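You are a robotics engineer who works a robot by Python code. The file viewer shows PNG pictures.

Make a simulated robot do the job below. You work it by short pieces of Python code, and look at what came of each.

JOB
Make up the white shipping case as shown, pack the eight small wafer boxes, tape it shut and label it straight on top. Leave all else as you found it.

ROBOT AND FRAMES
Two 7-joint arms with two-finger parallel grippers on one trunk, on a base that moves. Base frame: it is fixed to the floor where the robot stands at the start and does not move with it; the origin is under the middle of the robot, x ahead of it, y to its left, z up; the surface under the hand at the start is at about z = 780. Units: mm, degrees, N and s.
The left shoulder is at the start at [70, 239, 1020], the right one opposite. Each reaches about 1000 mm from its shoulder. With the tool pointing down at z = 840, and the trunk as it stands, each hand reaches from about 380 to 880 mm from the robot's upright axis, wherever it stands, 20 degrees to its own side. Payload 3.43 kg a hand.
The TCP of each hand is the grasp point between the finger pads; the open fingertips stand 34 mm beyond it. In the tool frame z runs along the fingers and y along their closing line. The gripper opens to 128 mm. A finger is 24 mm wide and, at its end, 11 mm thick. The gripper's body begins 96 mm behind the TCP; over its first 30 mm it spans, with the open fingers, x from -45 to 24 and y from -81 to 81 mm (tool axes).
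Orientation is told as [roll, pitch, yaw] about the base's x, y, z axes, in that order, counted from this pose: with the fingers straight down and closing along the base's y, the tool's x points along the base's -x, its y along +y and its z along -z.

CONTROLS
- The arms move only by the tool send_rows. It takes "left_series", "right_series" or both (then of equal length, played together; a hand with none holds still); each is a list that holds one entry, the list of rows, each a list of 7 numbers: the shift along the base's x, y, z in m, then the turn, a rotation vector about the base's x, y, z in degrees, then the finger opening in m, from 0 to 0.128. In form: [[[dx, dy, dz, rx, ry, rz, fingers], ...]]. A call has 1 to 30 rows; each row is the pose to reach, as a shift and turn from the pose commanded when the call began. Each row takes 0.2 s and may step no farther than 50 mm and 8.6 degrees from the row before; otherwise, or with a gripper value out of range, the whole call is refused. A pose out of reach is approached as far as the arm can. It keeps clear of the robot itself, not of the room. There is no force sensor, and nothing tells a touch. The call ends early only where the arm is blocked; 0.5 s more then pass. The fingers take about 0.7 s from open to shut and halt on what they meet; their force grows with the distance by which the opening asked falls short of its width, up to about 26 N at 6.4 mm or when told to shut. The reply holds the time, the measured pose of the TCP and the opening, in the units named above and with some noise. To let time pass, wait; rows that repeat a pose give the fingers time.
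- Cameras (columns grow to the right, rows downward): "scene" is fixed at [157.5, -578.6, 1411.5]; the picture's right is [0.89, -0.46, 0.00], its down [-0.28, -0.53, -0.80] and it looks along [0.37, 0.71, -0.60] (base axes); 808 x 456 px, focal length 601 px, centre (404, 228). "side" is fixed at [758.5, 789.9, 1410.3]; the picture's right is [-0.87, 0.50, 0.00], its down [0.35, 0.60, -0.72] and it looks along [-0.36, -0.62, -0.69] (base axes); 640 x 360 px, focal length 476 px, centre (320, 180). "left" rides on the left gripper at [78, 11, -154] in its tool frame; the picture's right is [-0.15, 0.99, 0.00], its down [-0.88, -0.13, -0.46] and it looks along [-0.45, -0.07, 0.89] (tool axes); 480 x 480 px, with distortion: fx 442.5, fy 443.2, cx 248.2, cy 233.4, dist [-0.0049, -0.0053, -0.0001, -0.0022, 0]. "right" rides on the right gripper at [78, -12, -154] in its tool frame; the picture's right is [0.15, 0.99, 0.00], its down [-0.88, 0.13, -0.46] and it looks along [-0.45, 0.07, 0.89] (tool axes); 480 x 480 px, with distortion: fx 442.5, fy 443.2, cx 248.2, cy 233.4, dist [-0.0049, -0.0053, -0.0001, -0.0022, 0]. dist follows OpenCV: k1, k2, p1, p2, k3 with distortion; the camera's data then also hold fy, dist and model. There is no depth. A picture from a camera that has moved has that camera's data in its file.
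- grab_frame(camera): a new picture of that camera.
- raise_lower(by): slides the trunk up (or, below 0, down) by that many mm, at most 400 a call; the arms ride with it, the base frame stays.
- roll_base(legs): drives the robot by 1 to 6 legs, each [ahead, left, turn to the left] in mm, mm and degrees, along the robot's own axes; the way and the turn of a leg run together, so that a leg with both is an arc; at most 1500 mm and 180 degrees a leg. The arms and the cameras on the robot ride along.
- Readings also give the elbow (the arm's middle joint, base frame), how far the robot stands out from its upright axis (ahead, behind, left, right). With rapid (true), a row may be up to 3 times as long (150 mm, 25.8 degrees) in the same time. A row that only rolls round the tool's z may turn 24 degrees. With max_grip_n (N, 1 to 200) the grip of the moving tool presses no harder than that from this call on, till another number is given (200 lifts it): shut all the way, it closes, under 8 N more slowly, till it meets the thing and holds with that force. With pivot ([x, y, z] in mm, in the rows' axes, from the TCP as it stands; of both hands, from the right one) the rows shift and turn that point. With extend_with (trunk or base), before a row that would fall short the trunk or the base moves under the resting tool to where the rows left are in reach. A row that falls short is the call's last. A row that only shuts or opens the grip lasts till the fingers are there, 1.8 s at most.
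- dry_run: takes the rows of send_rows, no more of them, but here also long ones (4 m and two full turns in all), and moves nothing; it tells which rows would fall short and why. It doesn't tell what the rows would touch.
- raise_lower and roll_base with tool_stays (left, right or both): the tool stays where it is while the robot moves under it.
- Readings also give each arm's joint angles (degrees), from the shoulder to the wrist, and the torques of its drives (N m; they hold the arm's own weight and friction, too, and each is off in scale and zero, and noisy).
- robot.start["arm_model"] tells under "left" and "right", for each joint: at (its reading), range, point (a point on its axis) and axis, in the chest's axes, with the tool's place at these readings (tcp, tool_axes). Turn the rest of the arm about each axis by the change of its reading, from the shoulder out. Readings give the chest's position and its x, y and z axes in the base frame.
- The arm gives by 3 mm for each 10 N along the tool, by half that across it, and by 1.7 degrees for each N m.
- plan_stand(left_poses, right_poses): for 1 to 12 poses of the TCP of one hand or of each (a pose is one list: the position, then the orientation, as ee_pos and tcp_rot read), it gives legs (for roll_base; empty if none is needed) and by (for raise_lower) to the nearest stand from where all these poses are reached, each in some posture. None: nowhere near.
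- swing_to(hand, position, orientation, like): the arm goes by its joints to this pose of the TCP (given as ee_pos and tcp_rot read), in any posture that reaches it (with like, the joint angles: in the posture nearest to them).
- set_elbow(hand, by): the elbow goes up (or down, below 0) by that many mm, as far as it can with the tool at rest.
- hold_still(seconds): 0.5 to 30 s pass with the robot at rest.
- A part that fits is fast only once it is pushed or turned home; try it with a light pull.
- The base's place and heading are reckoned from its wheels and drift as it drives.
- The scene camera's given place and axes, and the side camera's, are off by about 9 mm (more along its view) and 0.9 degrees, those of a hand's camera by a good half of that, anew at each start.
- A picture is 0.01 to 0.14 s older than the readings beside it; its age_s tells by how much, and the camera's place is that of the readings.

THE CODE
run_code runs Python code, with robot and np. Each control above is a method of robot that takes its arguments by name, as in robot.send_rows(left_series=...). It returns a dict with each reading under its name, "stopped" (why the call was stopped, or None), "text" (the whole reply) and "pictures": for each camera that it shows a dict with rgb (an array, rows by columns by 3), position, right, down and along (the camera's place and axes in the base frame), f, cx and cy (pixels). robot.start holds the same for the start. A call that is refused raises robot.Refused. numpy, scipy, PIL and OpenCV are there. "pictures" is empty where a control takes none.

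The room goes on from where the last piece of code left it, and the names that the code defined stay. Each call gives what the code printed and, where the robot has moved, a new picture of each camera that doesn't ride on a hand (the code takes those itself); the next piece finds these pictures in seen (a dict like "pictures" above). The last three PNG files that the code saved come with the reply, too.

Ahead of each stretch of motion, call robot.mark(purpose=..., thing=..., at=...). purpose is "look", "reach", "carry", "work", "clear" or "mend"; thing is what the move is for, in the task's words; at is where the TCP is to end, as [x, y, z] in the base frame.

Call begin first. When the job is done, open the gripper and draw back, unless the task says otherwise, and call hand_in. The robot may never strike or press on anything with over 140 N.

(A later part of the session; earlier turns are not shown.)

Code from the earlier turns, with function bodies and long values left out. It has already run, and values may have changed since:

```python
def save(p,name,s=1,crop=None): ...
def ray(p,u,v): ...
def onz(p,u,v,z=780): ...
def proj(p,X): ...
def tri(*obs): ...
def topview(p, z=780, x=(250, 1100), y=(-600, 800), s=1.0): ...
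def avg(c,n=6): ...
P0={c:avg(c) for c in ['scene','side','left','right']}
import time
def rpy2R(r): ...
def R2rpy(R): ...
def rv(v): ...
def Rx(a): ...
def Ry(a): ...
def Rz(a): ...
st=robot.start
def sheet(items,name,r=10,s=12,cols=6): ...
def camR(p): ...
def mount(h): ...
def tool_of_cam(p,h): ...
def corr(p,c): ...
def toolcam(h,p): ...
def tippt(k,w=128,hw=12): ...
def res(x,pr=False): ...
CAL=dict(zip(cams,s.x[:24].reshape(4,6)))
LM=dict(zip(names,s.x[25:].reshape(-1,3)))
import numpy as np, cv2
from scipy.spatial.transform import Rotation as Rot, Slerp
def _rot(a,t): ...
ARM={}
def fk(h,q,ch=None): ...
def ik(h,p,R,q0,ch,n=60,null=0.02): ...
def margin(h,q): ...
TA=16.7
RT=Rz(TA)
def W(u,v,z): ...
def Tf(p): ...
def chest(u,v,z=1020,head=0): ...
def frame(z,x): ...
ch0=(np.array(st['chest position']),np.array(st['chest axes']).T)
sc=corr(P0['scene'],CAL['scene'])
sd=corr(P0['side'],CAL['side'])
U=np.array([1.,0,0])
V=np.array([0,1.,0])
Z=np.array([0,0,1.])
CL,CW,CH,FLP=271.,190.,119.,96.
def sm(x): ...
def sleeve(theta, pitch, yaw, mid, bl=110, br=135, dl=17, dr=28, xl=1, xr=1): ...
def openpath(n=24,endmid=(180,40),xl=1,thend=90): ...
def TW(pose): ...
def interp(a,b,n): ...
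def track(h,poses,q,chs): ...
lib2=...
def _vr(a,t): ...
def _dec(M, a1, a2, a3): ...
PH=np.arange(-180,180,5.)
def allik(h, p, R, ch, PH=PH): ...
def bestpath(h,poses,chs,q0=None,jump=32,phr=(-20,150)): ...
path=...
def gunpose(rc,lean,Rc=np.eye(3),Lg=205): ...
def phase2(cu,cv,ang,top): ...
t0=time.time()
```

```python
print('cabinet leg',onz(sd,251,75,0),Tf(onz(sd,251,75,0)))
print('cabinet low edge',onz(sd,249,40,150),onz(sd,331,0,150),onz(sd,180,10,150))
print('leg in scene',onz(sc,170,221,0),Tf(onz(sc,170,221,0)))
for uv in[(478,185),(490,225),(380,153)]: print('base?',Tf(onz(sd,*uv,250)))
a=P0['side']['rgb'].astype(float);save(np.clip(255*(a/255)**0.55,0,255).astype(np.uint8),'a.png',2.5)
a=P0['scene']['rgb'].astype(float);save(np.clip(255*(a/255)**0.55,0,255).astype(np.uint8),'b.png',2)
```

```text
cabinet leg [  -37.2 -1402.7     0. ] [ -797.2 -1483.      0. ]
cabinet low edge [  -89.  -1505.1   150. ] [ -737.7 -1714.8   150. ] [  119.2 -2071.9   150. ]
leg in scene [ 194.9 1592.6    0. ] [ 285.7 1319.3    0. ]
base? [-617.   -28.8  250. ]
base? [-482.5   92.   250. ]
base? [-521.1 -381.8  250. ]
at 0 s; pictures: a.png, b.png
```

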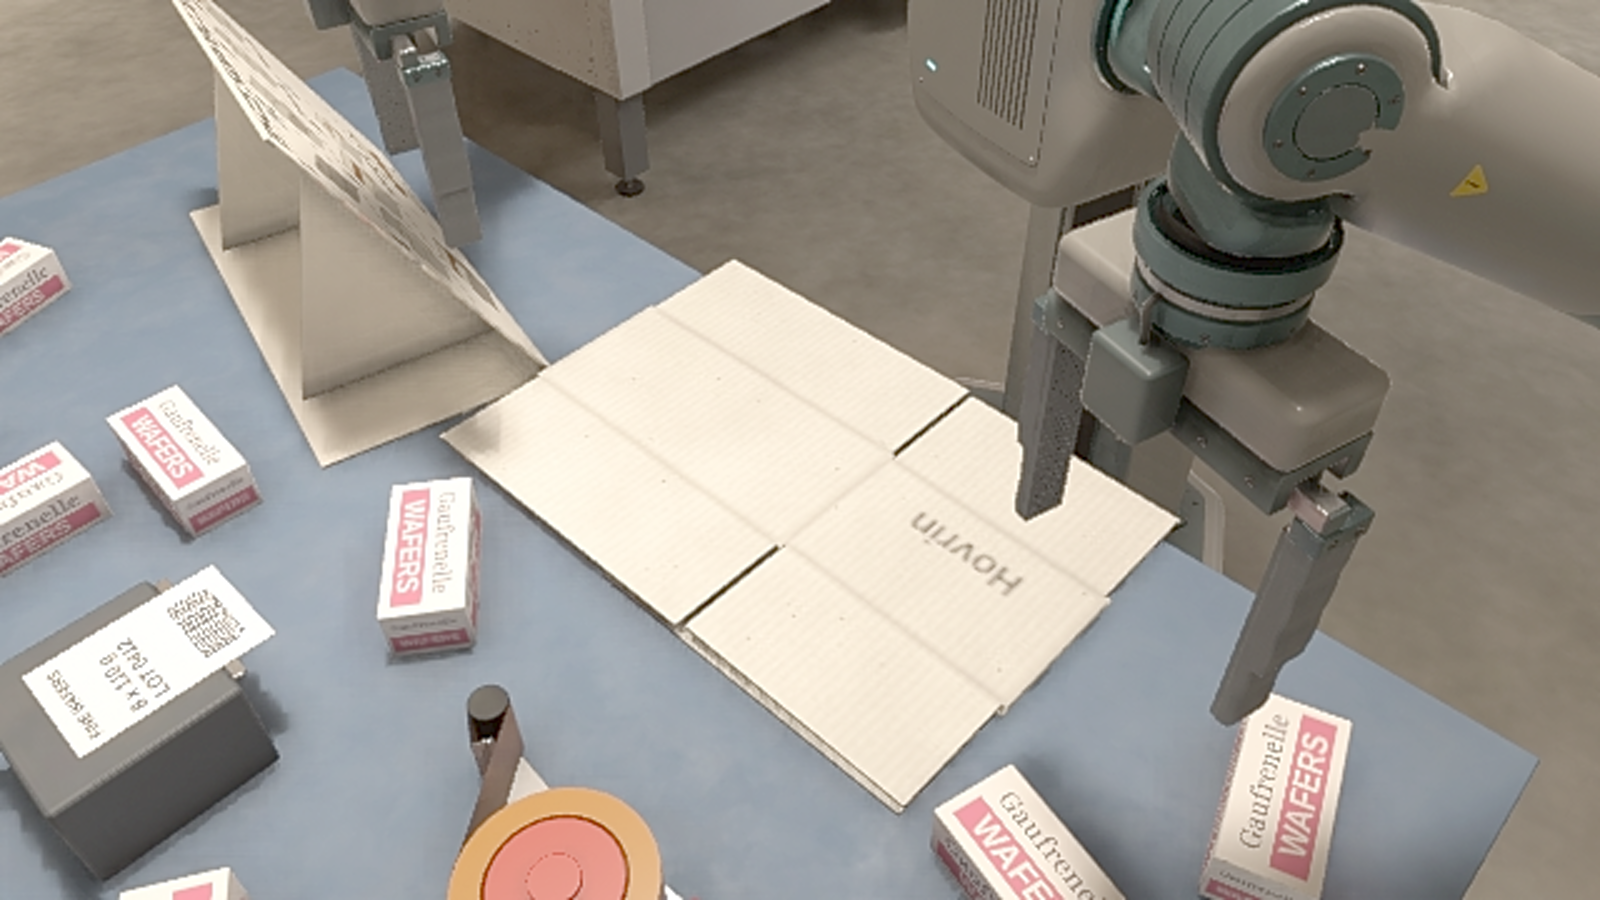

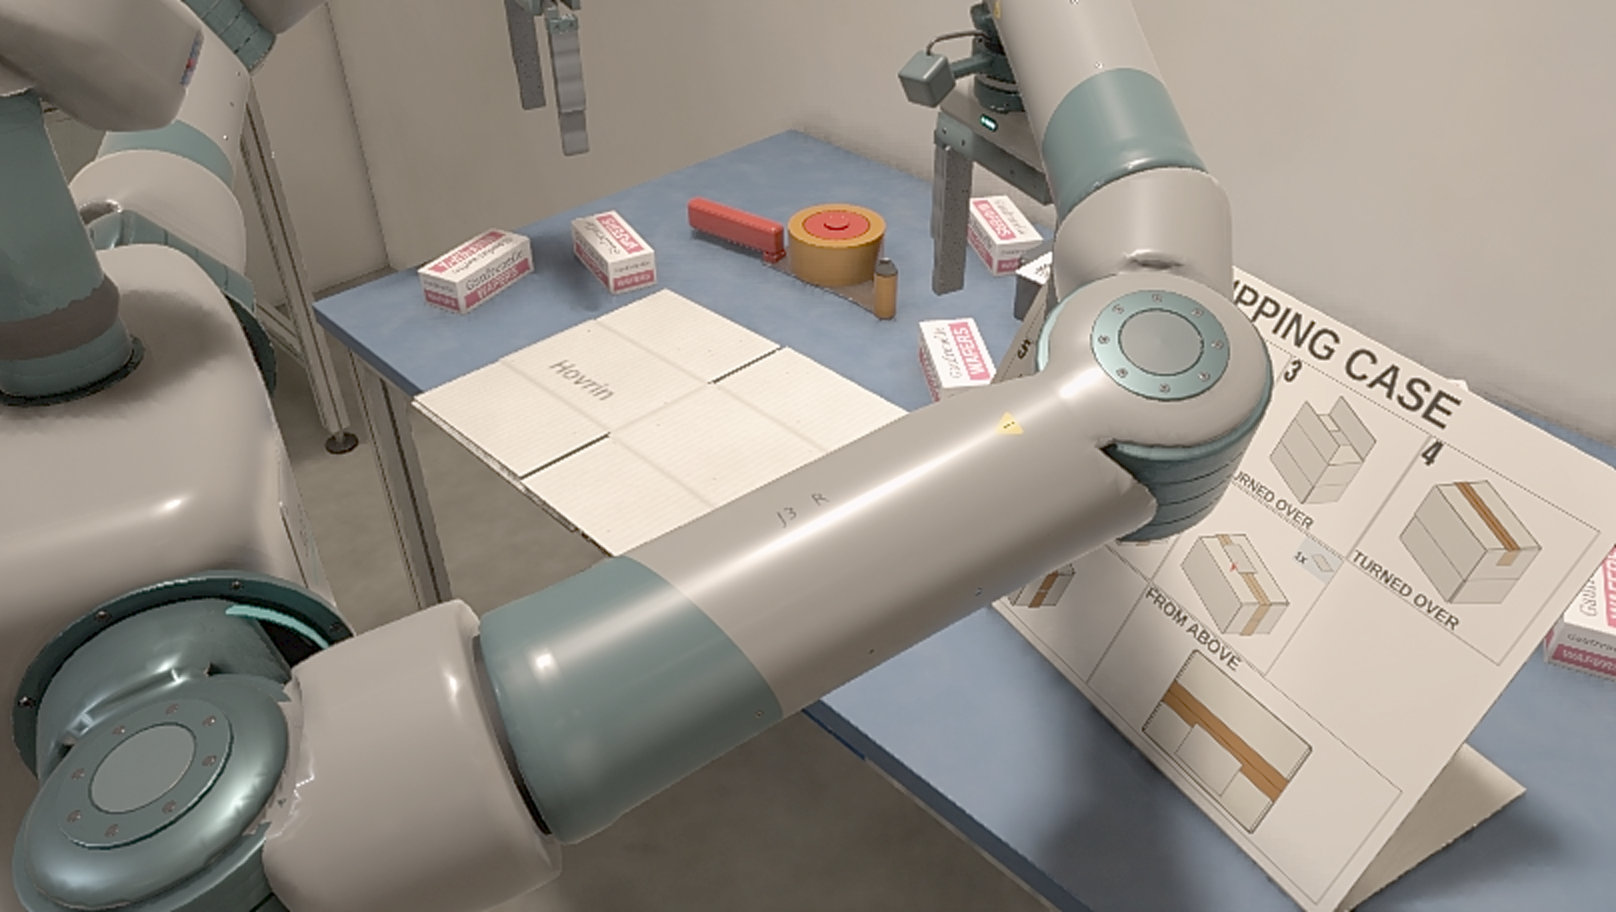

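```python
S=dict(st);LOG=[]
def upd(r,show=True):
    global S
    S=r;LOG.append({k:v for k,v in r.items() if k!='pictures'})
    if show:
        print('t',r.get('t'),'stopped:',r['stopped'],'| base',r['robot x, y, heading'],'chest z',r['chest position'][2])
        for h in('left','right'):
            p,R=meas(h);print(' ',h,'T',p,'z',np.round(R[:,2],2).tolist(),'x',np.round(R[:,0],2).tolist(),'w',r[h+'_gripper_width'],'q',np.round(r[h+'_joint angles']).astype(int))
    return r
def meas(h,r=None):
    r=r or S;return Tf(r[h+'_ee_pos']),RT.T@rpy2R(r[h+'_tcp_rot'])
def leg_to(u,v,head=0):
    x,y,hd=S['robot x, y, heading'];d=Rz(-hd)@(W(u,v,0)-np.array([x,y,0]));dt=TA+head-hd
    d=Rz(-dt/2)@d
    if abs(dt)>0.01: d*=np.radians(dt/2)/np.sin(np.radians(dt/2))
    return [float(d[0]),float(d[1]),float(dt)]
robot.mark(purpose='reach',thing='flat shipping case',at=W(-60,80,782).tolist())
r=upd(robot.raise_lower(by=240));print(r['text'])
lg=leg_to(-560,-20);print(lg)
r=upd(robot.roll_base(legs=[lg]));print(r['text'])
print(Tf([*S['robot x, y, heading'][:2],0]))
```

```text
t 3.6 stopped: None | base [-6.4, -1.2, -0.3] chest z 1261.2
  left T [ 234.9  257.  1240.6] z [-0.0, -0.0, -1.0] x [-0.96, 0.29, 0.0] w 128.3 q [ 129   79 -101  102  103 -116   25]
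  right T [ 249.5 -300.6 1237.5] z [-0.0, -0.0, -1.0] x [-0.96, 0.29, 0.0] w 128.0 q [ 100    6  -71   75  -85  112 -109]
t: 3.6
left_ee_pos: [451.4, 560.5, 1240.6]
left_tcp_rot: [-0.1, 0.2, 0.0]
left_gripper_width: 128.3
left_joint angles: [129.3, 79.1, -100.8, 101.5, 103.4, -115.6, 24.7]
left_joint torques: [11.57, -14.17, 8.12, -2.21, 0.21, 0.2, -0.01]
left_elbow: [162.5, 654.8, 1330.2]
right_ee_pos: [625.6, 30.6, 1237.5]
right_tcp_rot: [-0.2, 0.2, 0.0]
right_gripper_width: 128.0
right_joint angles: [100.0, 6.5, -70.9, 75.3, -85.1, 112.0, -108.6]
right_joint torques: [30.61, 0.91, 9.05, -0.09, 0.01, -0.1, -0.01]
right_elbow: [489.6, -258.1, 1346.3]
trunk travel left (down, up): [-740.0, 200.0]
robot x, y, heading: [-6.4, -1.2, -0.3]
stands out: [677.0, 299.0, 727.0, 334.0]
chest position: [4.1, 3.4, 1261.2]
chest axes: [[1.0, 0.0, -0.0038], [0.0, 1.0, -0.0022], [0.0038, 0.0022, 1.0]]
[-212.7358280203575, 99.53131320338427, 17.0]
t 6.2 stopped: None | base [-229.1, 66.2, 17.5] chest z 1260.9
  left T [-111.9  542.3 1242.1] z [-0.0, -0.0, -1.0] x [-1.0, -0.01, 0.0] w 128.3 q [ 129   79 -101  101  104 -116   25]
  right T [  66.7   13.9 1235.9] z [-0.0, -0.0, -1.0] x [-1.0, -0.01, 0.0] w 128.0 q [ 100    6  -71   75  -85  112 -109]
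t: 6.2
left_ee_pos: [37.3, 734.1, 1242.1]
left_tcp_rot: [-0.1, 0.2, 17.4]
left_gripper_width: 128.3
left_joint angles: [129.4, 78.9, -100.8, 101.4, 103.5, -115.6, 24.8]
left_joint torques: [12.53, -12.66, 8.14, -1.86, 0.03, 0.16, -0.05]
left_elbow: [-270.3, 737.9, 1331.0]
right_ee_pos: [360.2, 279.3, 1235.9]
right_tcp_rot: [-0.1, 0.2, 17.4]
right_gripper_width: 128.0
right_joint angles: [100.1, 6.5, -70.8, 75.1, -85.1, 112.0, -108.7]
right_joint torques: [30.64, -0.08, 9.25, 1.23, 0.04, -0.08, -0.03]
right_elbow: [316.7, -32.1, 1349.0]
trunk travel left (down, up): [-742.0, 198.0]
robot x, y, heading: [-229.1, 66.2, 17.5]
stands out: [678.0, 299.0, 726.0, 335.0]
chest position: [-224.0, 69.4, 1260.9]
chest axes: [[0.9543, 0.2988, -0.0044], [-0.2988, 0.9543, -0.0017], [0.0037, 0.0029, 1.0]]
[-559.   -20.9    0. ]
at 6 s; pictures: scene, side
```

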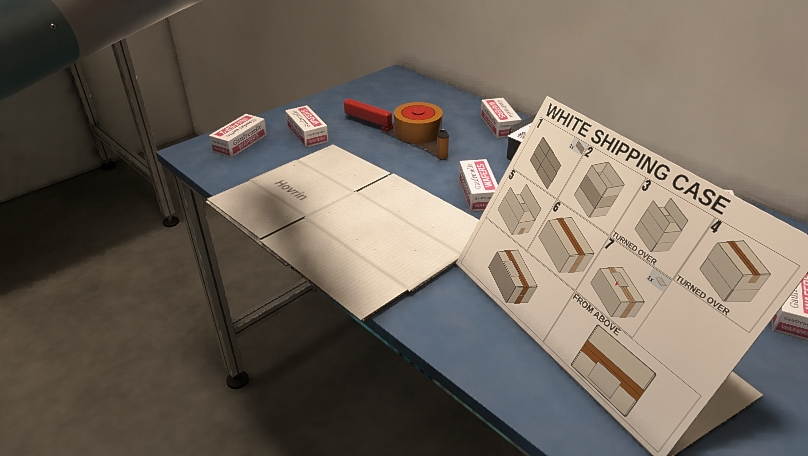

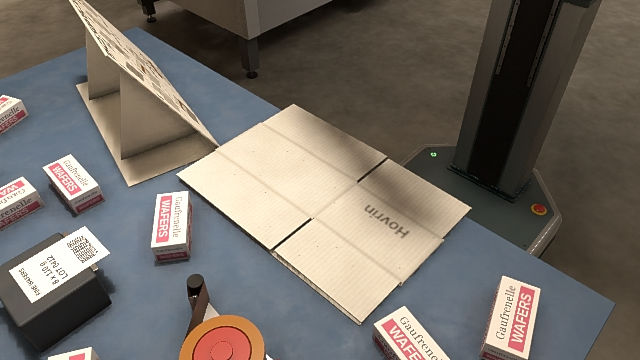

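```python
P1={c:avg(c,8 if c in('scene','side') else 2) for c in ['scene','side','left','right']}
src=np.float32([[546,96],[832,231],[668,457],[457.5,263]])
H=cv2.getPerspectiveTransform(src,np.float32([[20,20],[1580,20],[1580,1220],[20,1220]]))
a=cv2.warpPerspective(P1['scene']['rgb'],H,(1600,1240),flags=cv2.INTER_LANCZOS4);save(np.clip(a*1.3,0,255).astype(np.uint8),'a.png')
save(P1['right'],'r.png',2);save(P1['left'],'l.png',1)
```

```text
at 6 s; pictures: a.png, r.png, l.png
```

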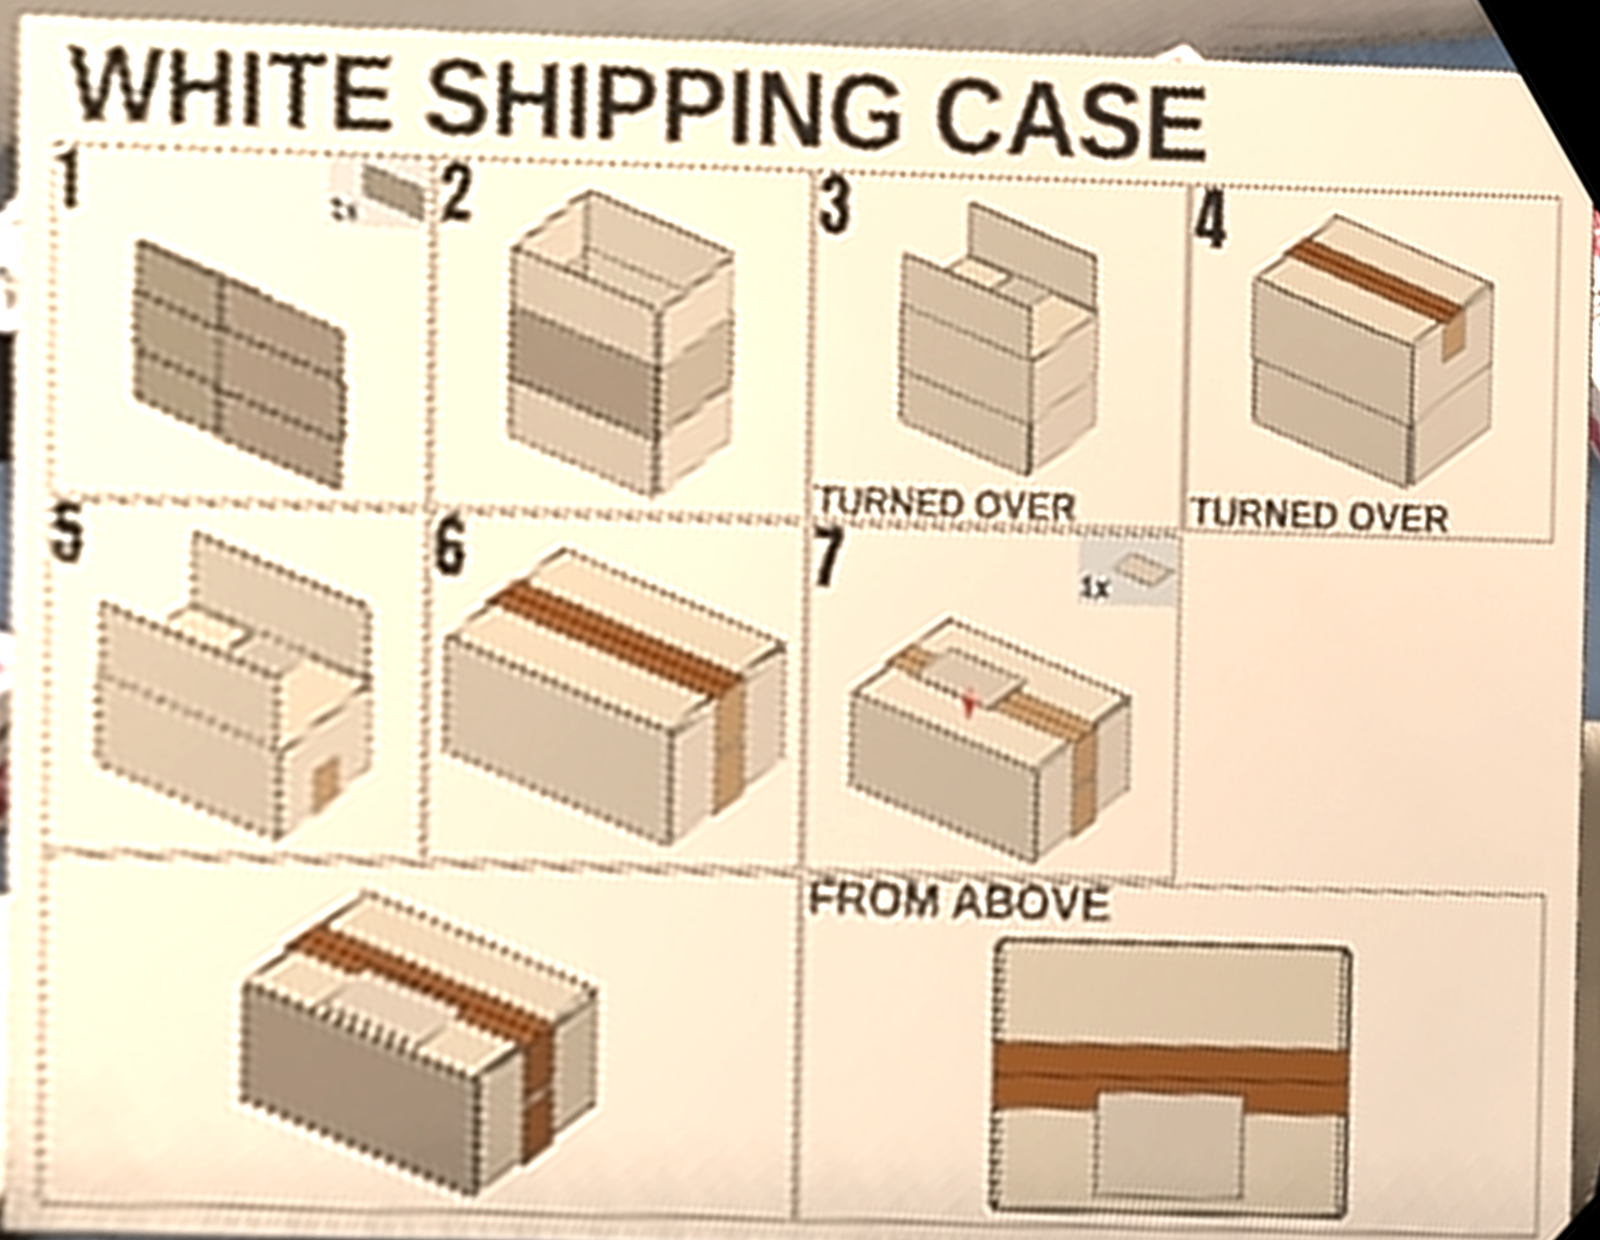

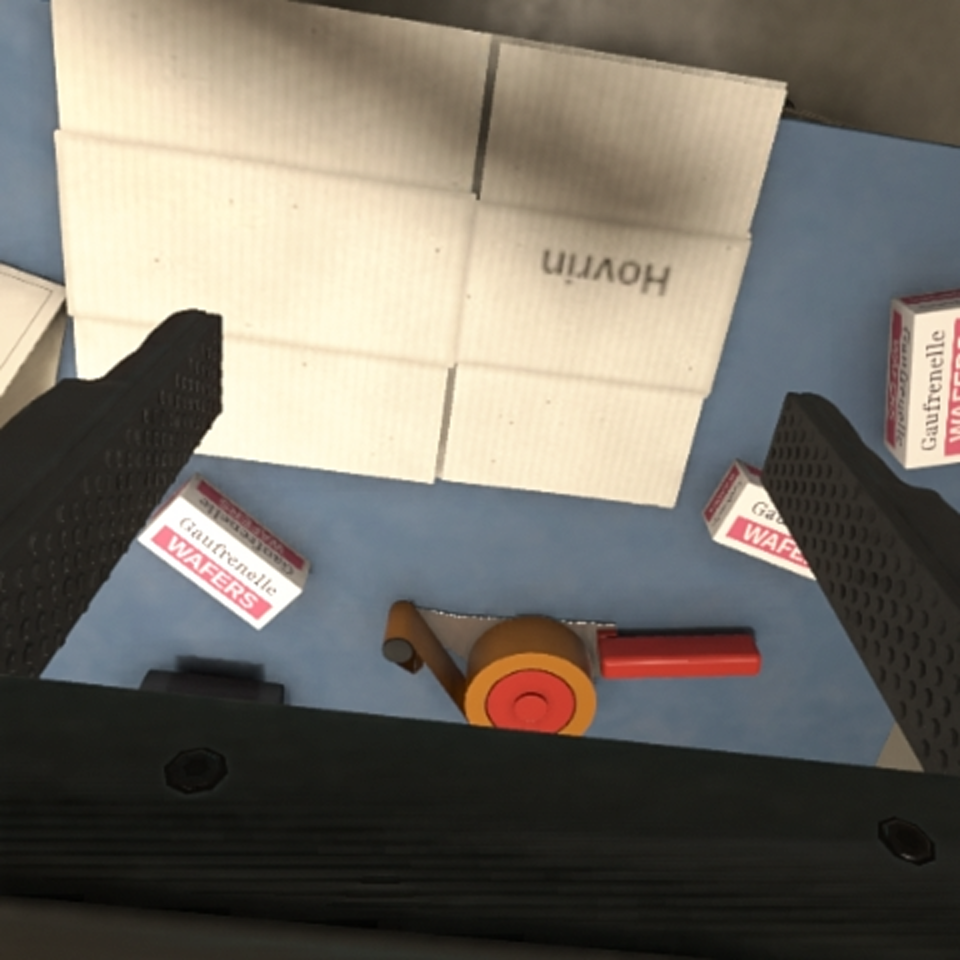

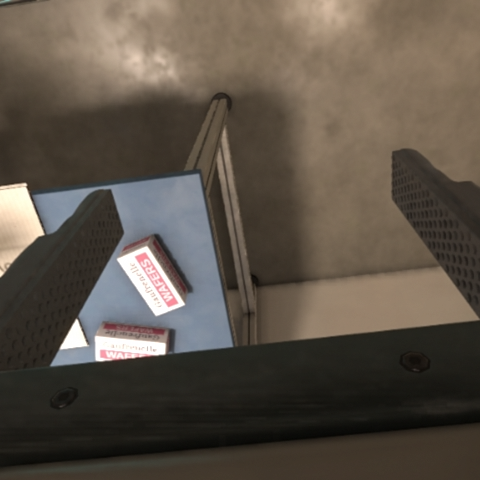

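```python
P1['right']=avg('right',10)
a=P1['right']['rgb'].astype(float);g=np.clip(255*(a/255)**0.7,0,255).astype(np.uint8)
save(g,'a.png',14,(185,290,285,370));save(g,'b.png',7,(185,290,395,375))
O1={'right':{'FL':(336.5,253.5),'FSo':(219,240.5),'FSi':(226,183.3),'NSi':(238.3,98.7),'NSo':(247.5,19),'NL':(393,44),'FLn':(351.5,198),'FRn':(37,158),'roller':(198.7,325.5),'hub':(265.7,353.5),'b3a':(152,293.5),'b3b':(130,315),'b2c':(356,269),'b1c':(455,234.5)},
'left':{'NL':(26,184),'TblNL':(200,172),'FL':(89,345),'b1d':(117,259),'b1a':(147,243.5),'b1b':(185,305),'b1c':(156,316),'b2d':(95,336),'b2a':(166.5,342)}}
sheet([(k,P1[c],*v) for c in O1 for k,v in O1[c].items()],'c.png')
for c in O1:
    q=corr(P1[c],CAL[c])
    for k,v in O1[c].items(): print(c,k,proj(q,LM[k])-v)
```

```text
right FL [-0.3  1.4]
right FSo [-1.6  0.3]
right FSi [-0.8 -0.9]
right NSi [-1.3 -0.9]
right NSo [0.1 0.1]
right NL [1.1 1.4]
right FLn [-0.3  0.2]
right FRn [-4.  -0.7]
right roller [-1.7  1.4]
right hub [-2.2  2. ]
right b3a [-2.6  2.2]
right b3b [-3.   0.1]
right b2c [-1.3  1.6]
right b1c [-3.2  1.6]
left NL [-2.   0.6]
left TblNL [-2.6  0.4]
left FL [-4.  -0.1]
left b1d [ 1.9 -4.6]
left b1a [-2.8  1.8]
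left b1b [-3.2 -1.8]
left b1c [-3.7 -0.6]
left b2d [-2.5 -1.5]
left b2a [-3.6 -0.4]
at 6 s; pictures: a.png, b.png, c.png
```

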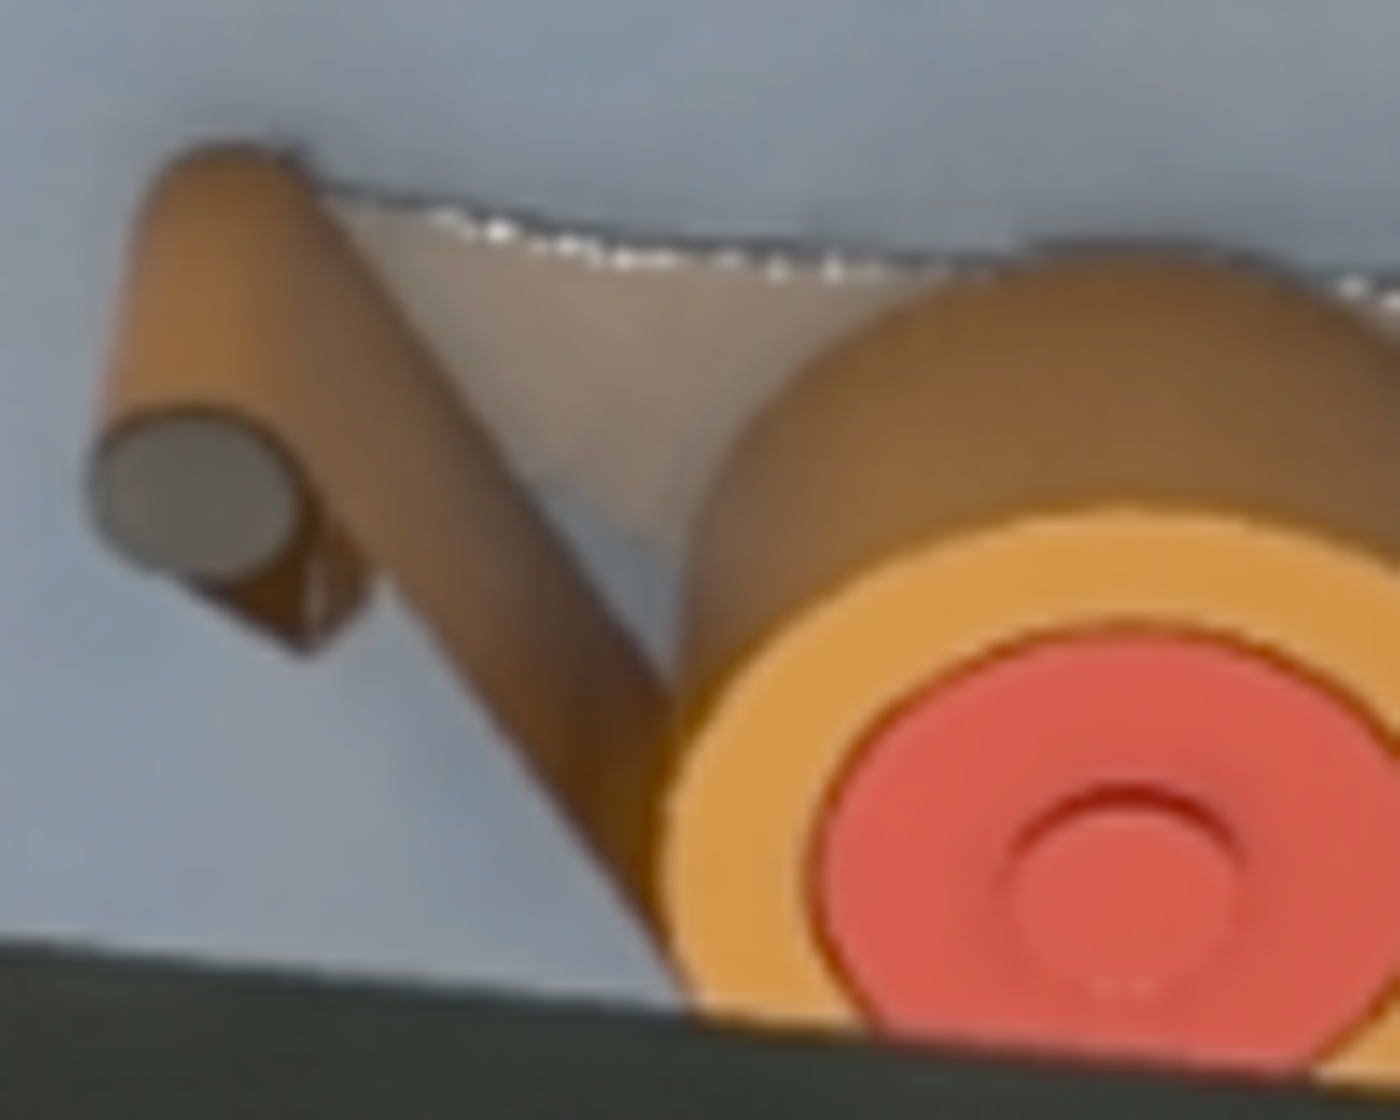

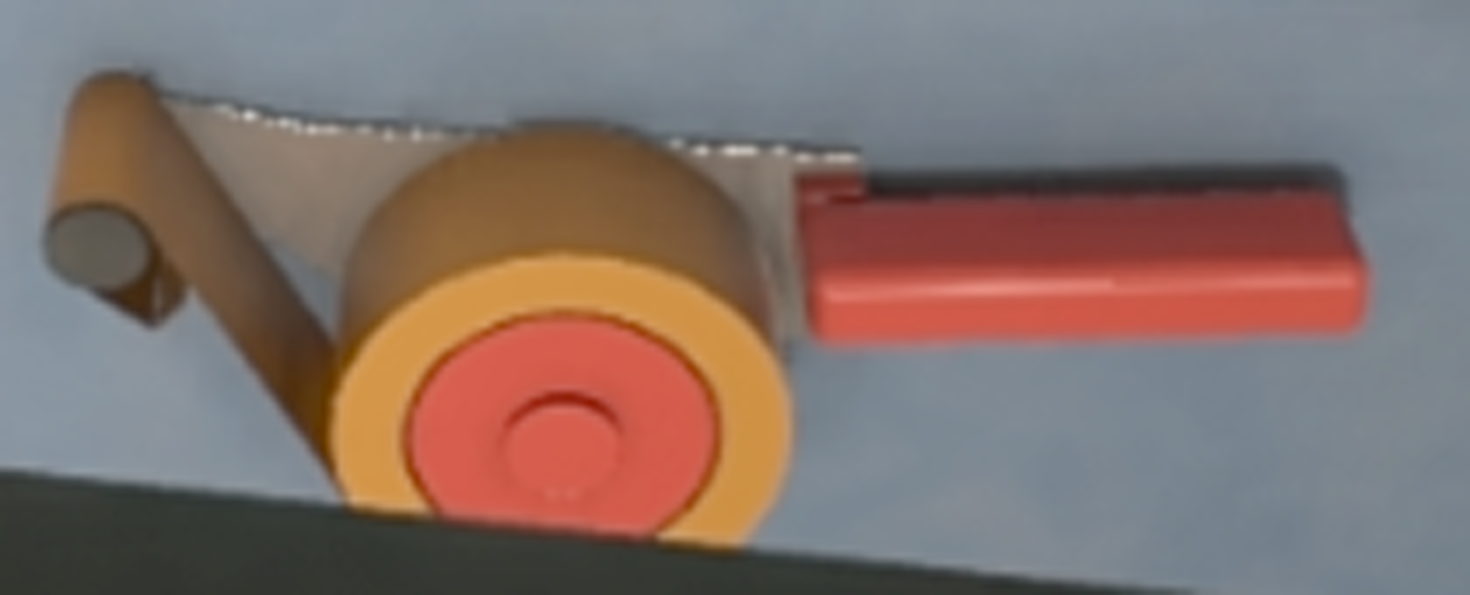

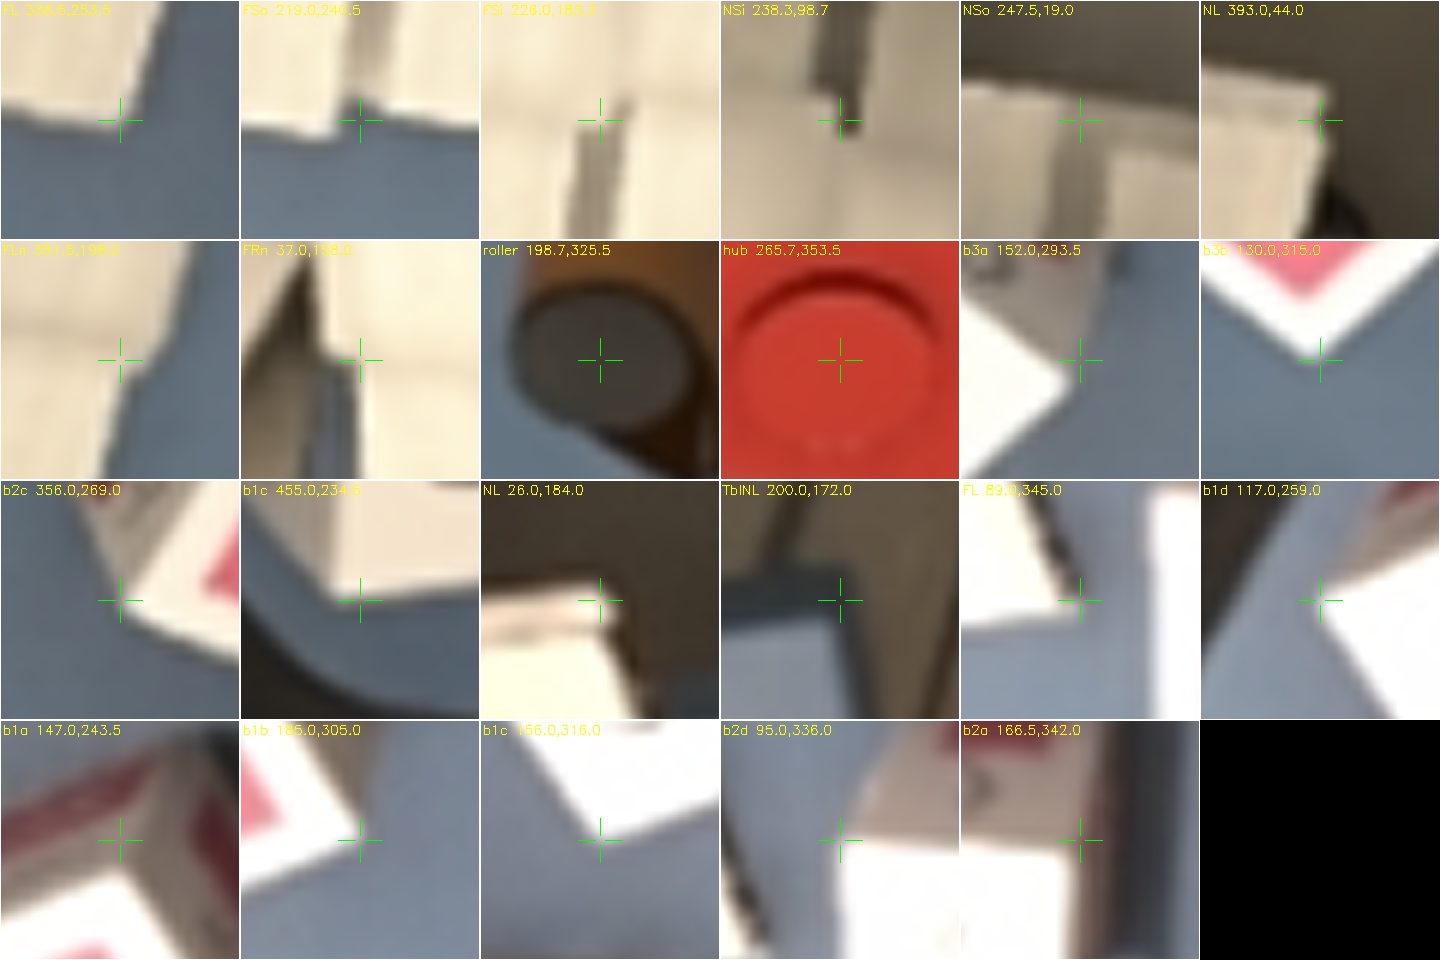

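```python
def chS(r=None):
    r=r or S;return (np.array(r['chest position']),np.array(r['chest axes']).T)
def opts(h,pose,ch=None,phr=(30,120),step=10):
    Q,M,E=allik(h,*TW(pose),ch or chS(),np.arange(phr[0],phr[1]+1,step*1.))
    for b in range(4):
        for j in range(Q.shape[1]):
            if M[b,j]>0: print(h,b,phr[0]+j*step,Q[b,j].round().astype(int),'m',round(M[b,j]),'elbow',Tf(E[j]).round())
def solve(h,pose,like,ch=None):
    Q,M,E=allik(h,*TW(pose),ch or chS());d=np.linalg.norm(Q-like,axis=2)+1000*(M<0);i=np.unravel_index(d.argmin(),d.shape);return Q[i]
def showswing(h,q1,n=8):
    q0=np.array(S[h+'_joint angles'])
    for s in np.linspace(0,1,n+1):
        p,R,pts,_=fk(h,q0+(q1-q0)*s,chS());print('  ',Tf(p).round(),(RT.T@R[:,2]*100).round(),'wrist',Tf(pts[5]).round(),'elbow',Tf(pts[3]).round())
pl=(np.array([-95,85,880.]),frame(U,V));pr=(np.array([-95,-140,890.]),frame(U,-V))
opts('left',pl);opts('right',pr)
ql=solve('left',pl,[45,30,-105,110,-55,-93,20]);qr=solve('right',pr,[40,30,-98,110,-58,-84,16])
print(ql);showswing('left',ql);print(qr);showswing('right',qr)
```

```text
left 2 80 [  44   28 -117  122  122  111 -169] m 3 elbow [-229.  395.  969.]
left 3 30 [  1  28 -63 122 -74 -67  -8] m 22 elbow [-471.  393.  869.]
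left 3 40 [  9  31 -74 122 -72 -76  -5] m 22 elbow [-422.  411.  883.]
left 3 50 [ 18  32 -85 122 -69 -85  -2] m 22 elbow [-372.  420.  901.]
left 3 60 [ 27  32 -96 122 -66 -94   2] m 21 elbow [-322.  421.  921.]
left 3 70 [  36   31 -107  122  -62 -102    6] m 13 elbow [-274.  412.  944.]
left 3 80 [  44   28 -117  122  -58 -111   11] m 4 elbow [-229.  395.  969.]
right 2 30 [ -2  29 -60 125 107  66 171] m 1 elbow [-477. -445.  873.]
right 2 80 [  43   31 -115  125  121  110 -170] m 2 elbow [-231. -452.  972.]
right 3 30 [ -2  29 -60 125 -73 -66  -9] m 19 elbow [-477. -445.  873.]
right 3 40 [  7  33 -70 125 -72 -75  -6] m 19 elbow [-428. -464.  887.]
right 3 50 [ 16  34 -81 125 -69 -84  -3] m 19 elbow [-377. -475.  905.]
right 3 60 [ 25  35 -93 125 -67 -93   1] m 19 elbow [-326. -476.  925.]
right 3 70 [  34   34 -105  125  -63 -102    5] m 13 elbow [-277. -469.  948.]
right 3 80 [  43   31 -115  125  -59 -110   10] m 5 elbow [-231. -452.  972.]
[  40.1   29.2 -112.   122.2  -60.1 -106.5    8.5]
   [-116.  540. 1246.] [   0.    0. -100.] wrist [-116.  540. 1482.] elbow [-403.  634. 1329.]
   [ -64.  564. 1189.] [ -4.  36. -93.] wrist [ -55.  479. 1408.] elbow [-352.  620. 1330.]
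   [ -14.  570. 1138.] [  2.  65. -76.] wrist [ -18.  416. 1317.] elbow [-301.  601. 1313.]
   [  34.  547. 1088.] [ 18.  82. -55.] wrist [  -9.  354. 1217.] elbow [-255.  578. 1278.]
   [  71.  489. 1030.] [ 42.  83. -37.] wrist [ -29.  293. 1117.] elbow [-219.  551. 1227.]
   [ 82. 401. 969.] [ 67.  70. -25.] wrist [ -76.  235. 1027.] elbow [-198.  519. 1164.]
   [ 56. 293. 914.] [ 86.  48. -17.] wrist [-147.  180.  954.] elbow [-196.  484. 1094.]
   [ -6. 182. 881.] [ 97.  22. -10.] wrist [-235.  130.  904.] elbow [-214.  446. 1023.]
   [-95.  85. 880.] [100.   0.  -0.] wrist [-331.   85.  880.] elbow [-251.  405.  956.]
[ 29.8  34.5 -98.8 125.  -65.1 -97.4   2.8]
   [  64.   13. 1240.] [   0.    0. -100.] wrist [  64.   13. 1476.] elbow [ -63. -273. 1347.]
   [  66.   87. 1152.] [ -4.  37. -93.] wrist [  74.   -0. 1371.] elbow [ -57. -298. 1279.]
   [  48.  148. 1097.] [ -7.  69. -72.] wrist [  64.  -15. 1267.] elbow [ -62. -324. 1212.]
   [  26.  183. 1069.] [ -3.  91. -42.] wrist [  34.  -32. 1167.] elbow [ -79. -350. 1148.]
   [  11.  184. 1055.] [11. 99. -9.] wrist [ -15.  -50. 1077.] elbow [-108. -375. 1089.]
   [   4.  147. 1039.] [36. 92. 16.] wrist [ -80.  -70. 1001.] elbow [-146. -400. 1036.]
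   [  -3.   75. 1005.] [65. 71. 26.] wrist [-158.  -92.  943.] elbow [-192. -425.  992.]
   [-30. -25. 951.] [90. 39. 19.] wrist [-243. -116.  906.] elbow [-245. -450.  959.]
   [ -95. -140.  890.] [100.   0.  -0.] wrist [-331. -140.  890.] elbow [-301. -474.  936.]
at 6 s; pictures: none, as the robot has not moved
```

```python
CMD={};GW={'left':128.,'right':128.}
def swing(h,pose,like):
    p,R=TW(pose)
    r=upd(robot.swing_to(hand=h,position=p.tolist(),orientation=R2rpy(R).tolist(),like=[float(x) for x in like]))
    CMD[h]=(np.array(pose[0],float),pose[1].copy());return r
zz=np.array([np.cos(np.radians(12)),0,-np.sin(np.radians(12))])
pr=(np.array([-85,-137,900.]),frame(zz,-V));pl=(np.array([-85,95,930.]),frame(zz,V))
qr=solve('right',pr,[34,34,-100,120,-62,-90,5]);ql=solve('left',pl,[38,30,-105,120,-60,-95,6])
showswing('left',ql)
robot.mark(purpose='reach',thing='upper long flap of the flat case',at=W(-36,-135,792).tolist())
r=swing('right',pr,qr);print(r['text'][:300])
robot.mark(purpose='reach',thing='lower long flap of the flat case',at=W(-36,80,781).tolist())
r=swing('left',pl,ql);print(r['text'])
```

```text
[-116.  540. 1246.] [   0.    0. -100.] wrist [-116.  540. 1482.] elbow [-403.  634. 1329.]
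   [ -68.  551. 1192.] [ -2.  34. -94.] wrist [ -64.  472. 1414.] elbow [-355.  621. 1329.]
   [ -21.  545. 1143.] [  6.  59. -80.] wrist [ -35.  405. 1332.] elbow [-307.  604. 1313.]
   [  22.  512. 1092.] [ 23.  73. -65.] wrist [ -31.  340. 1244.] elbow [-263.  583. 1279.]
   [  52.  450. 1037.] [ 45.  73. -52.] wrist [ -54.  278. 1159.] elbow [-229.  559. 1231.]
   [ 58. 365. 983.] [ 67.  61. -43.] wrist [-100.  222. 1085.] elbow [-209.  531. 1171.]
   [ 34. 267. 941.] [ 84.  40. -37.] wrist [-164.  172. 1028.] elbow [-205.  499. 1103.]
   [-17. 172. 921.] [ 94.  18. -30.] wrist [-239.  130.  992.] elbow [-221.  465. 1034.]
   [-85.  95. 930.] [ 98.   0. -21.] wrist [-316.   95.  979.] elbow [-255.  427.  968.]
t 13.1 stopped: None | base [-229.1, 66.2, 17.5] chest z 1262.2
  left T [-113.8  543.1 1243.1] z [-0.0, -0.0, -1.0] x [-1.0, -0.01, 0.0] w 128.3 q [ 129   79 -101  101  103 -116   25]
  right T [ -85.7 -137.2  899.2] z [0.98, 0.0, -0.21] x [0.0, -1.0, 0.0] w 128.0 q [ 29  35 -91 133 -50 -96  -6]
t: 13.1
left_ee_pos: [35.2, 734.3, 1243.1]
left_tcp_rot: [-0.1, 0.1, 17.4]
left_gripper_width: 128.3
left_joint angles: [129.2, 78.9, -100.9, 101.1, 103.4, -115.5, 24.6]
left_joint torques: [12.24, -13.72, 8.02, -2.1, 0.09, 0.27, -0.03]
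left_elbow: [-269.2, 737.1, 1331.8]
right_ee_pos: [257.6, 90.8,
t 18.8 stopped: None | base [-229.1, 66.2, 17.5] chest z 1260.2
  left T [-84.   96.4 928.7] z [0.98, 0.0, -0.21] x [-0.0, 1.0, 0.0] w 128.3 q [  37   33  -96  137  -46 -102   -6]
  right T [ -85.3 -137.8  899.6] z [0.98, 0.0, -0.21] x [0.0, -1.0, 0.0] w 128.0 q [ 30  35 -92 133 -50 -97  -5]
t: 18.8
left_ee_pos: [192.1, 315.0, 928.7]
left_tcp_rot: [77.9, 0.1, -73.3]
left_gripper_width: 128.3
left_joint angles: [36.8, 33.4, -96.0, 136.8, -45.7, -102.3, -6.3]
left_joint torques: [13.28, 3.81, 4.5, 5.81, -0.98, 0.33, -0.1]
left_elbow: [-85.7, 582.1, 957.8]
right_ee_pos: [258.2, 90.3, 899.6]
right_tcp_rot: [-78.1, 0.1, 106.9]
right_gripper_width: 128.0
right_joint angles: [29.8, 34.8, -91.5, 133.0, -49.7, -96.7, -5.4]
right_joint torques: [11.97, 4.2, 6.07, 7.55, -1.12, -0.04, -0.04]
right_elbow: [150.1, -299.2, 942.0]
trunk travel left (down, up): [-742.0, 198.0]
robot x, y, heading: [-229.1, 66.2, 17.5]
stands out: [525.0, 299.0, 518.0, 525.0]
chest position: [-226.1, 66.6, 1260.2]
chest axes: [[0.9542, 0.299, -0.0025], [-0.299, 0.9543, 0.0], [0.0024, 0.0007, 1.0]]
at 19 s; pictures: scene, side
```

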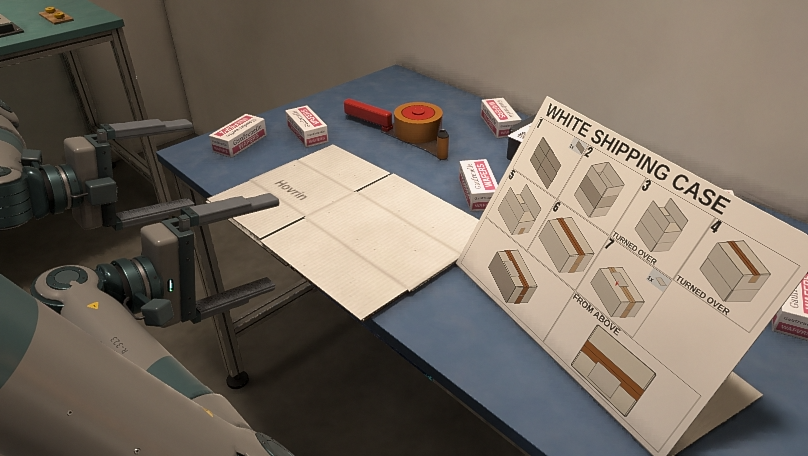

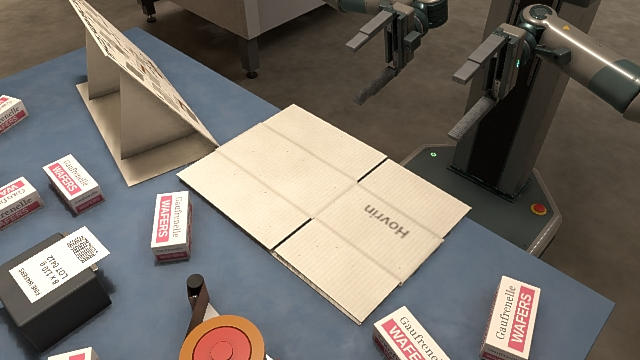

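```python
HH=('left','right')
def mkrows(h,ps):
    p0,R0_=CMD[h];out=[]
    for p,R,w in ps:
        out.append([*map(float,RT@(np.array(p)-p0)/1000),*map(float,np.degrees(Rot.from_matrix(RT@R@R0_.T@RT.T).as_rotvec())),float(np.clip(w,0,128))/1000])
    return out
def send(left=None,right=None,dry=False,show=True,**kw):
    D={h:ps for h,ps in(('left',left),('right',right)) if ps is not None};n=len(next(iter(D.values())))
    if dry:
        r=robot.dry_run(**{h+'_series':[mkrows(h,ps[:30])] for h,ps in D.items()});print(r['text']);return r
    k=int(np.ceil(n/30));m=int(np.ceil(n/k))
    for i in range(0,n,m):
        r=robot.send_rows(**{h+'_series':[mkrows(h,ps[i:i+m])] for h,ps in D.items()},**kw);upd(r,False);bad=r['stopped'] is not None
        for h,ps in D.items():
            p,R,w=ps[i:i+m][-1];GW[h]=w;pm,Rm=meas(h)
            e=np.linalg.norm(pm-p);er=np.degrees(Rot.from_matrix(Rm@R.T).magnitude())
            CMD[h]=(np.array(p,float),R.copy())
            if e>4 or er>2: print('!! off',h,pm-p,round(er,1))
        if bad:
            print('STOPPED',r['text'][:600])
            for h in D: CMD[h]=meas(h)
            break
    if show: upd(r);LOG.pop()
    return r
def ang(A,B): return np.degrees(Rot.from_matrix(A@B.T).magnitude())
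def plan(left=None,right=None,step=40,astep=7.5):
    # waypoints (p,R,w[,n rows]); both hands share the timing
    D={h:ws for h,ws in(('left',left),('right',right)) if ws is not None};cur={h:(*CMD[h],GW[h]) for h in D};out={h:[] for h in D}
    for i in range(len(next(iter(D.values())))):
        n=1;T={}
        for h in D:
            w=D[h][i];c=cur[h]
            if w is None: w=c
            T[h]=(c[0] if w[0] is None else np.array(w[0],float),c[1] if w[1] is None else w[1],c[2] if w[2] is None else w[2])
            n=max(n,int(np.ceil(np.linalg.norm(T[h][0]-c[0])/step-1e-6)),int(np.ceil(ang(T[h][1],c[1])/astep-1e-6)),w[3] if len(w)>3 else 1)
        for h in D:
            c=cur[h]
            for j,(p,R) in enumerate(interp(c[:2],T[h][:2],n)): out[h].append((p,R,c[2]+(T[h][2]-c[2])*(j+1)/n))
            cur[h]=T[h]
    return out
def go(left=None,right=None,step=40,astep=7.5,**kw): return send(**plan(left,right,step,astep),**kw)
PICS=[]
def snap(cams=('scene','side','left','right'),n=3):
    D={c:avg(c,n) for c in cams};D['S']=LOG[-1];PICS.append(D);return D
def gam(p,g=0.7): a=p['rgb'] if isinstance(p,dict) else p;return np.clip(255*(a/255.)**g,0,255).astype(np.uint8)
P2=snap()
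RL0=frame(U,V);RR0=frame(U,-V)
pp=plan(left=[([-63,80,782],RL0,24,6)],right=[([-63,-135,791],RR0,24,6)])
send(**pp,dry=True)
robot.mark(purpose='reach',thing='long flaps of the flat case',at=W(-63,80,782).tolist())
send(**pp)
P3=snap()
save(gam(P3['left']),'l.png',2);save(gam(P3['right']),'r.png',2)
```

```text
every row is in reach
t 21.0 stopped: None | base [-229.1, 66.2, 17.5] chest z 1261.6
  left T [-62.   80.8 782.7] z [1.0, 0.0, -0.0] x [-0.0, 1.0, 0.0] w 23.4 q [ 27  28 -98 103 -66 -89  17]
  right T [ -63.6 -134.8  789. ] z [1.0, 0.0, -0.0] x [0.0, -1.0, -0.0] w 23.8 q [ 25  31 -95 105 -67 -88  16]
at 21 s; pictures: scene, side, l.png, r.png
```

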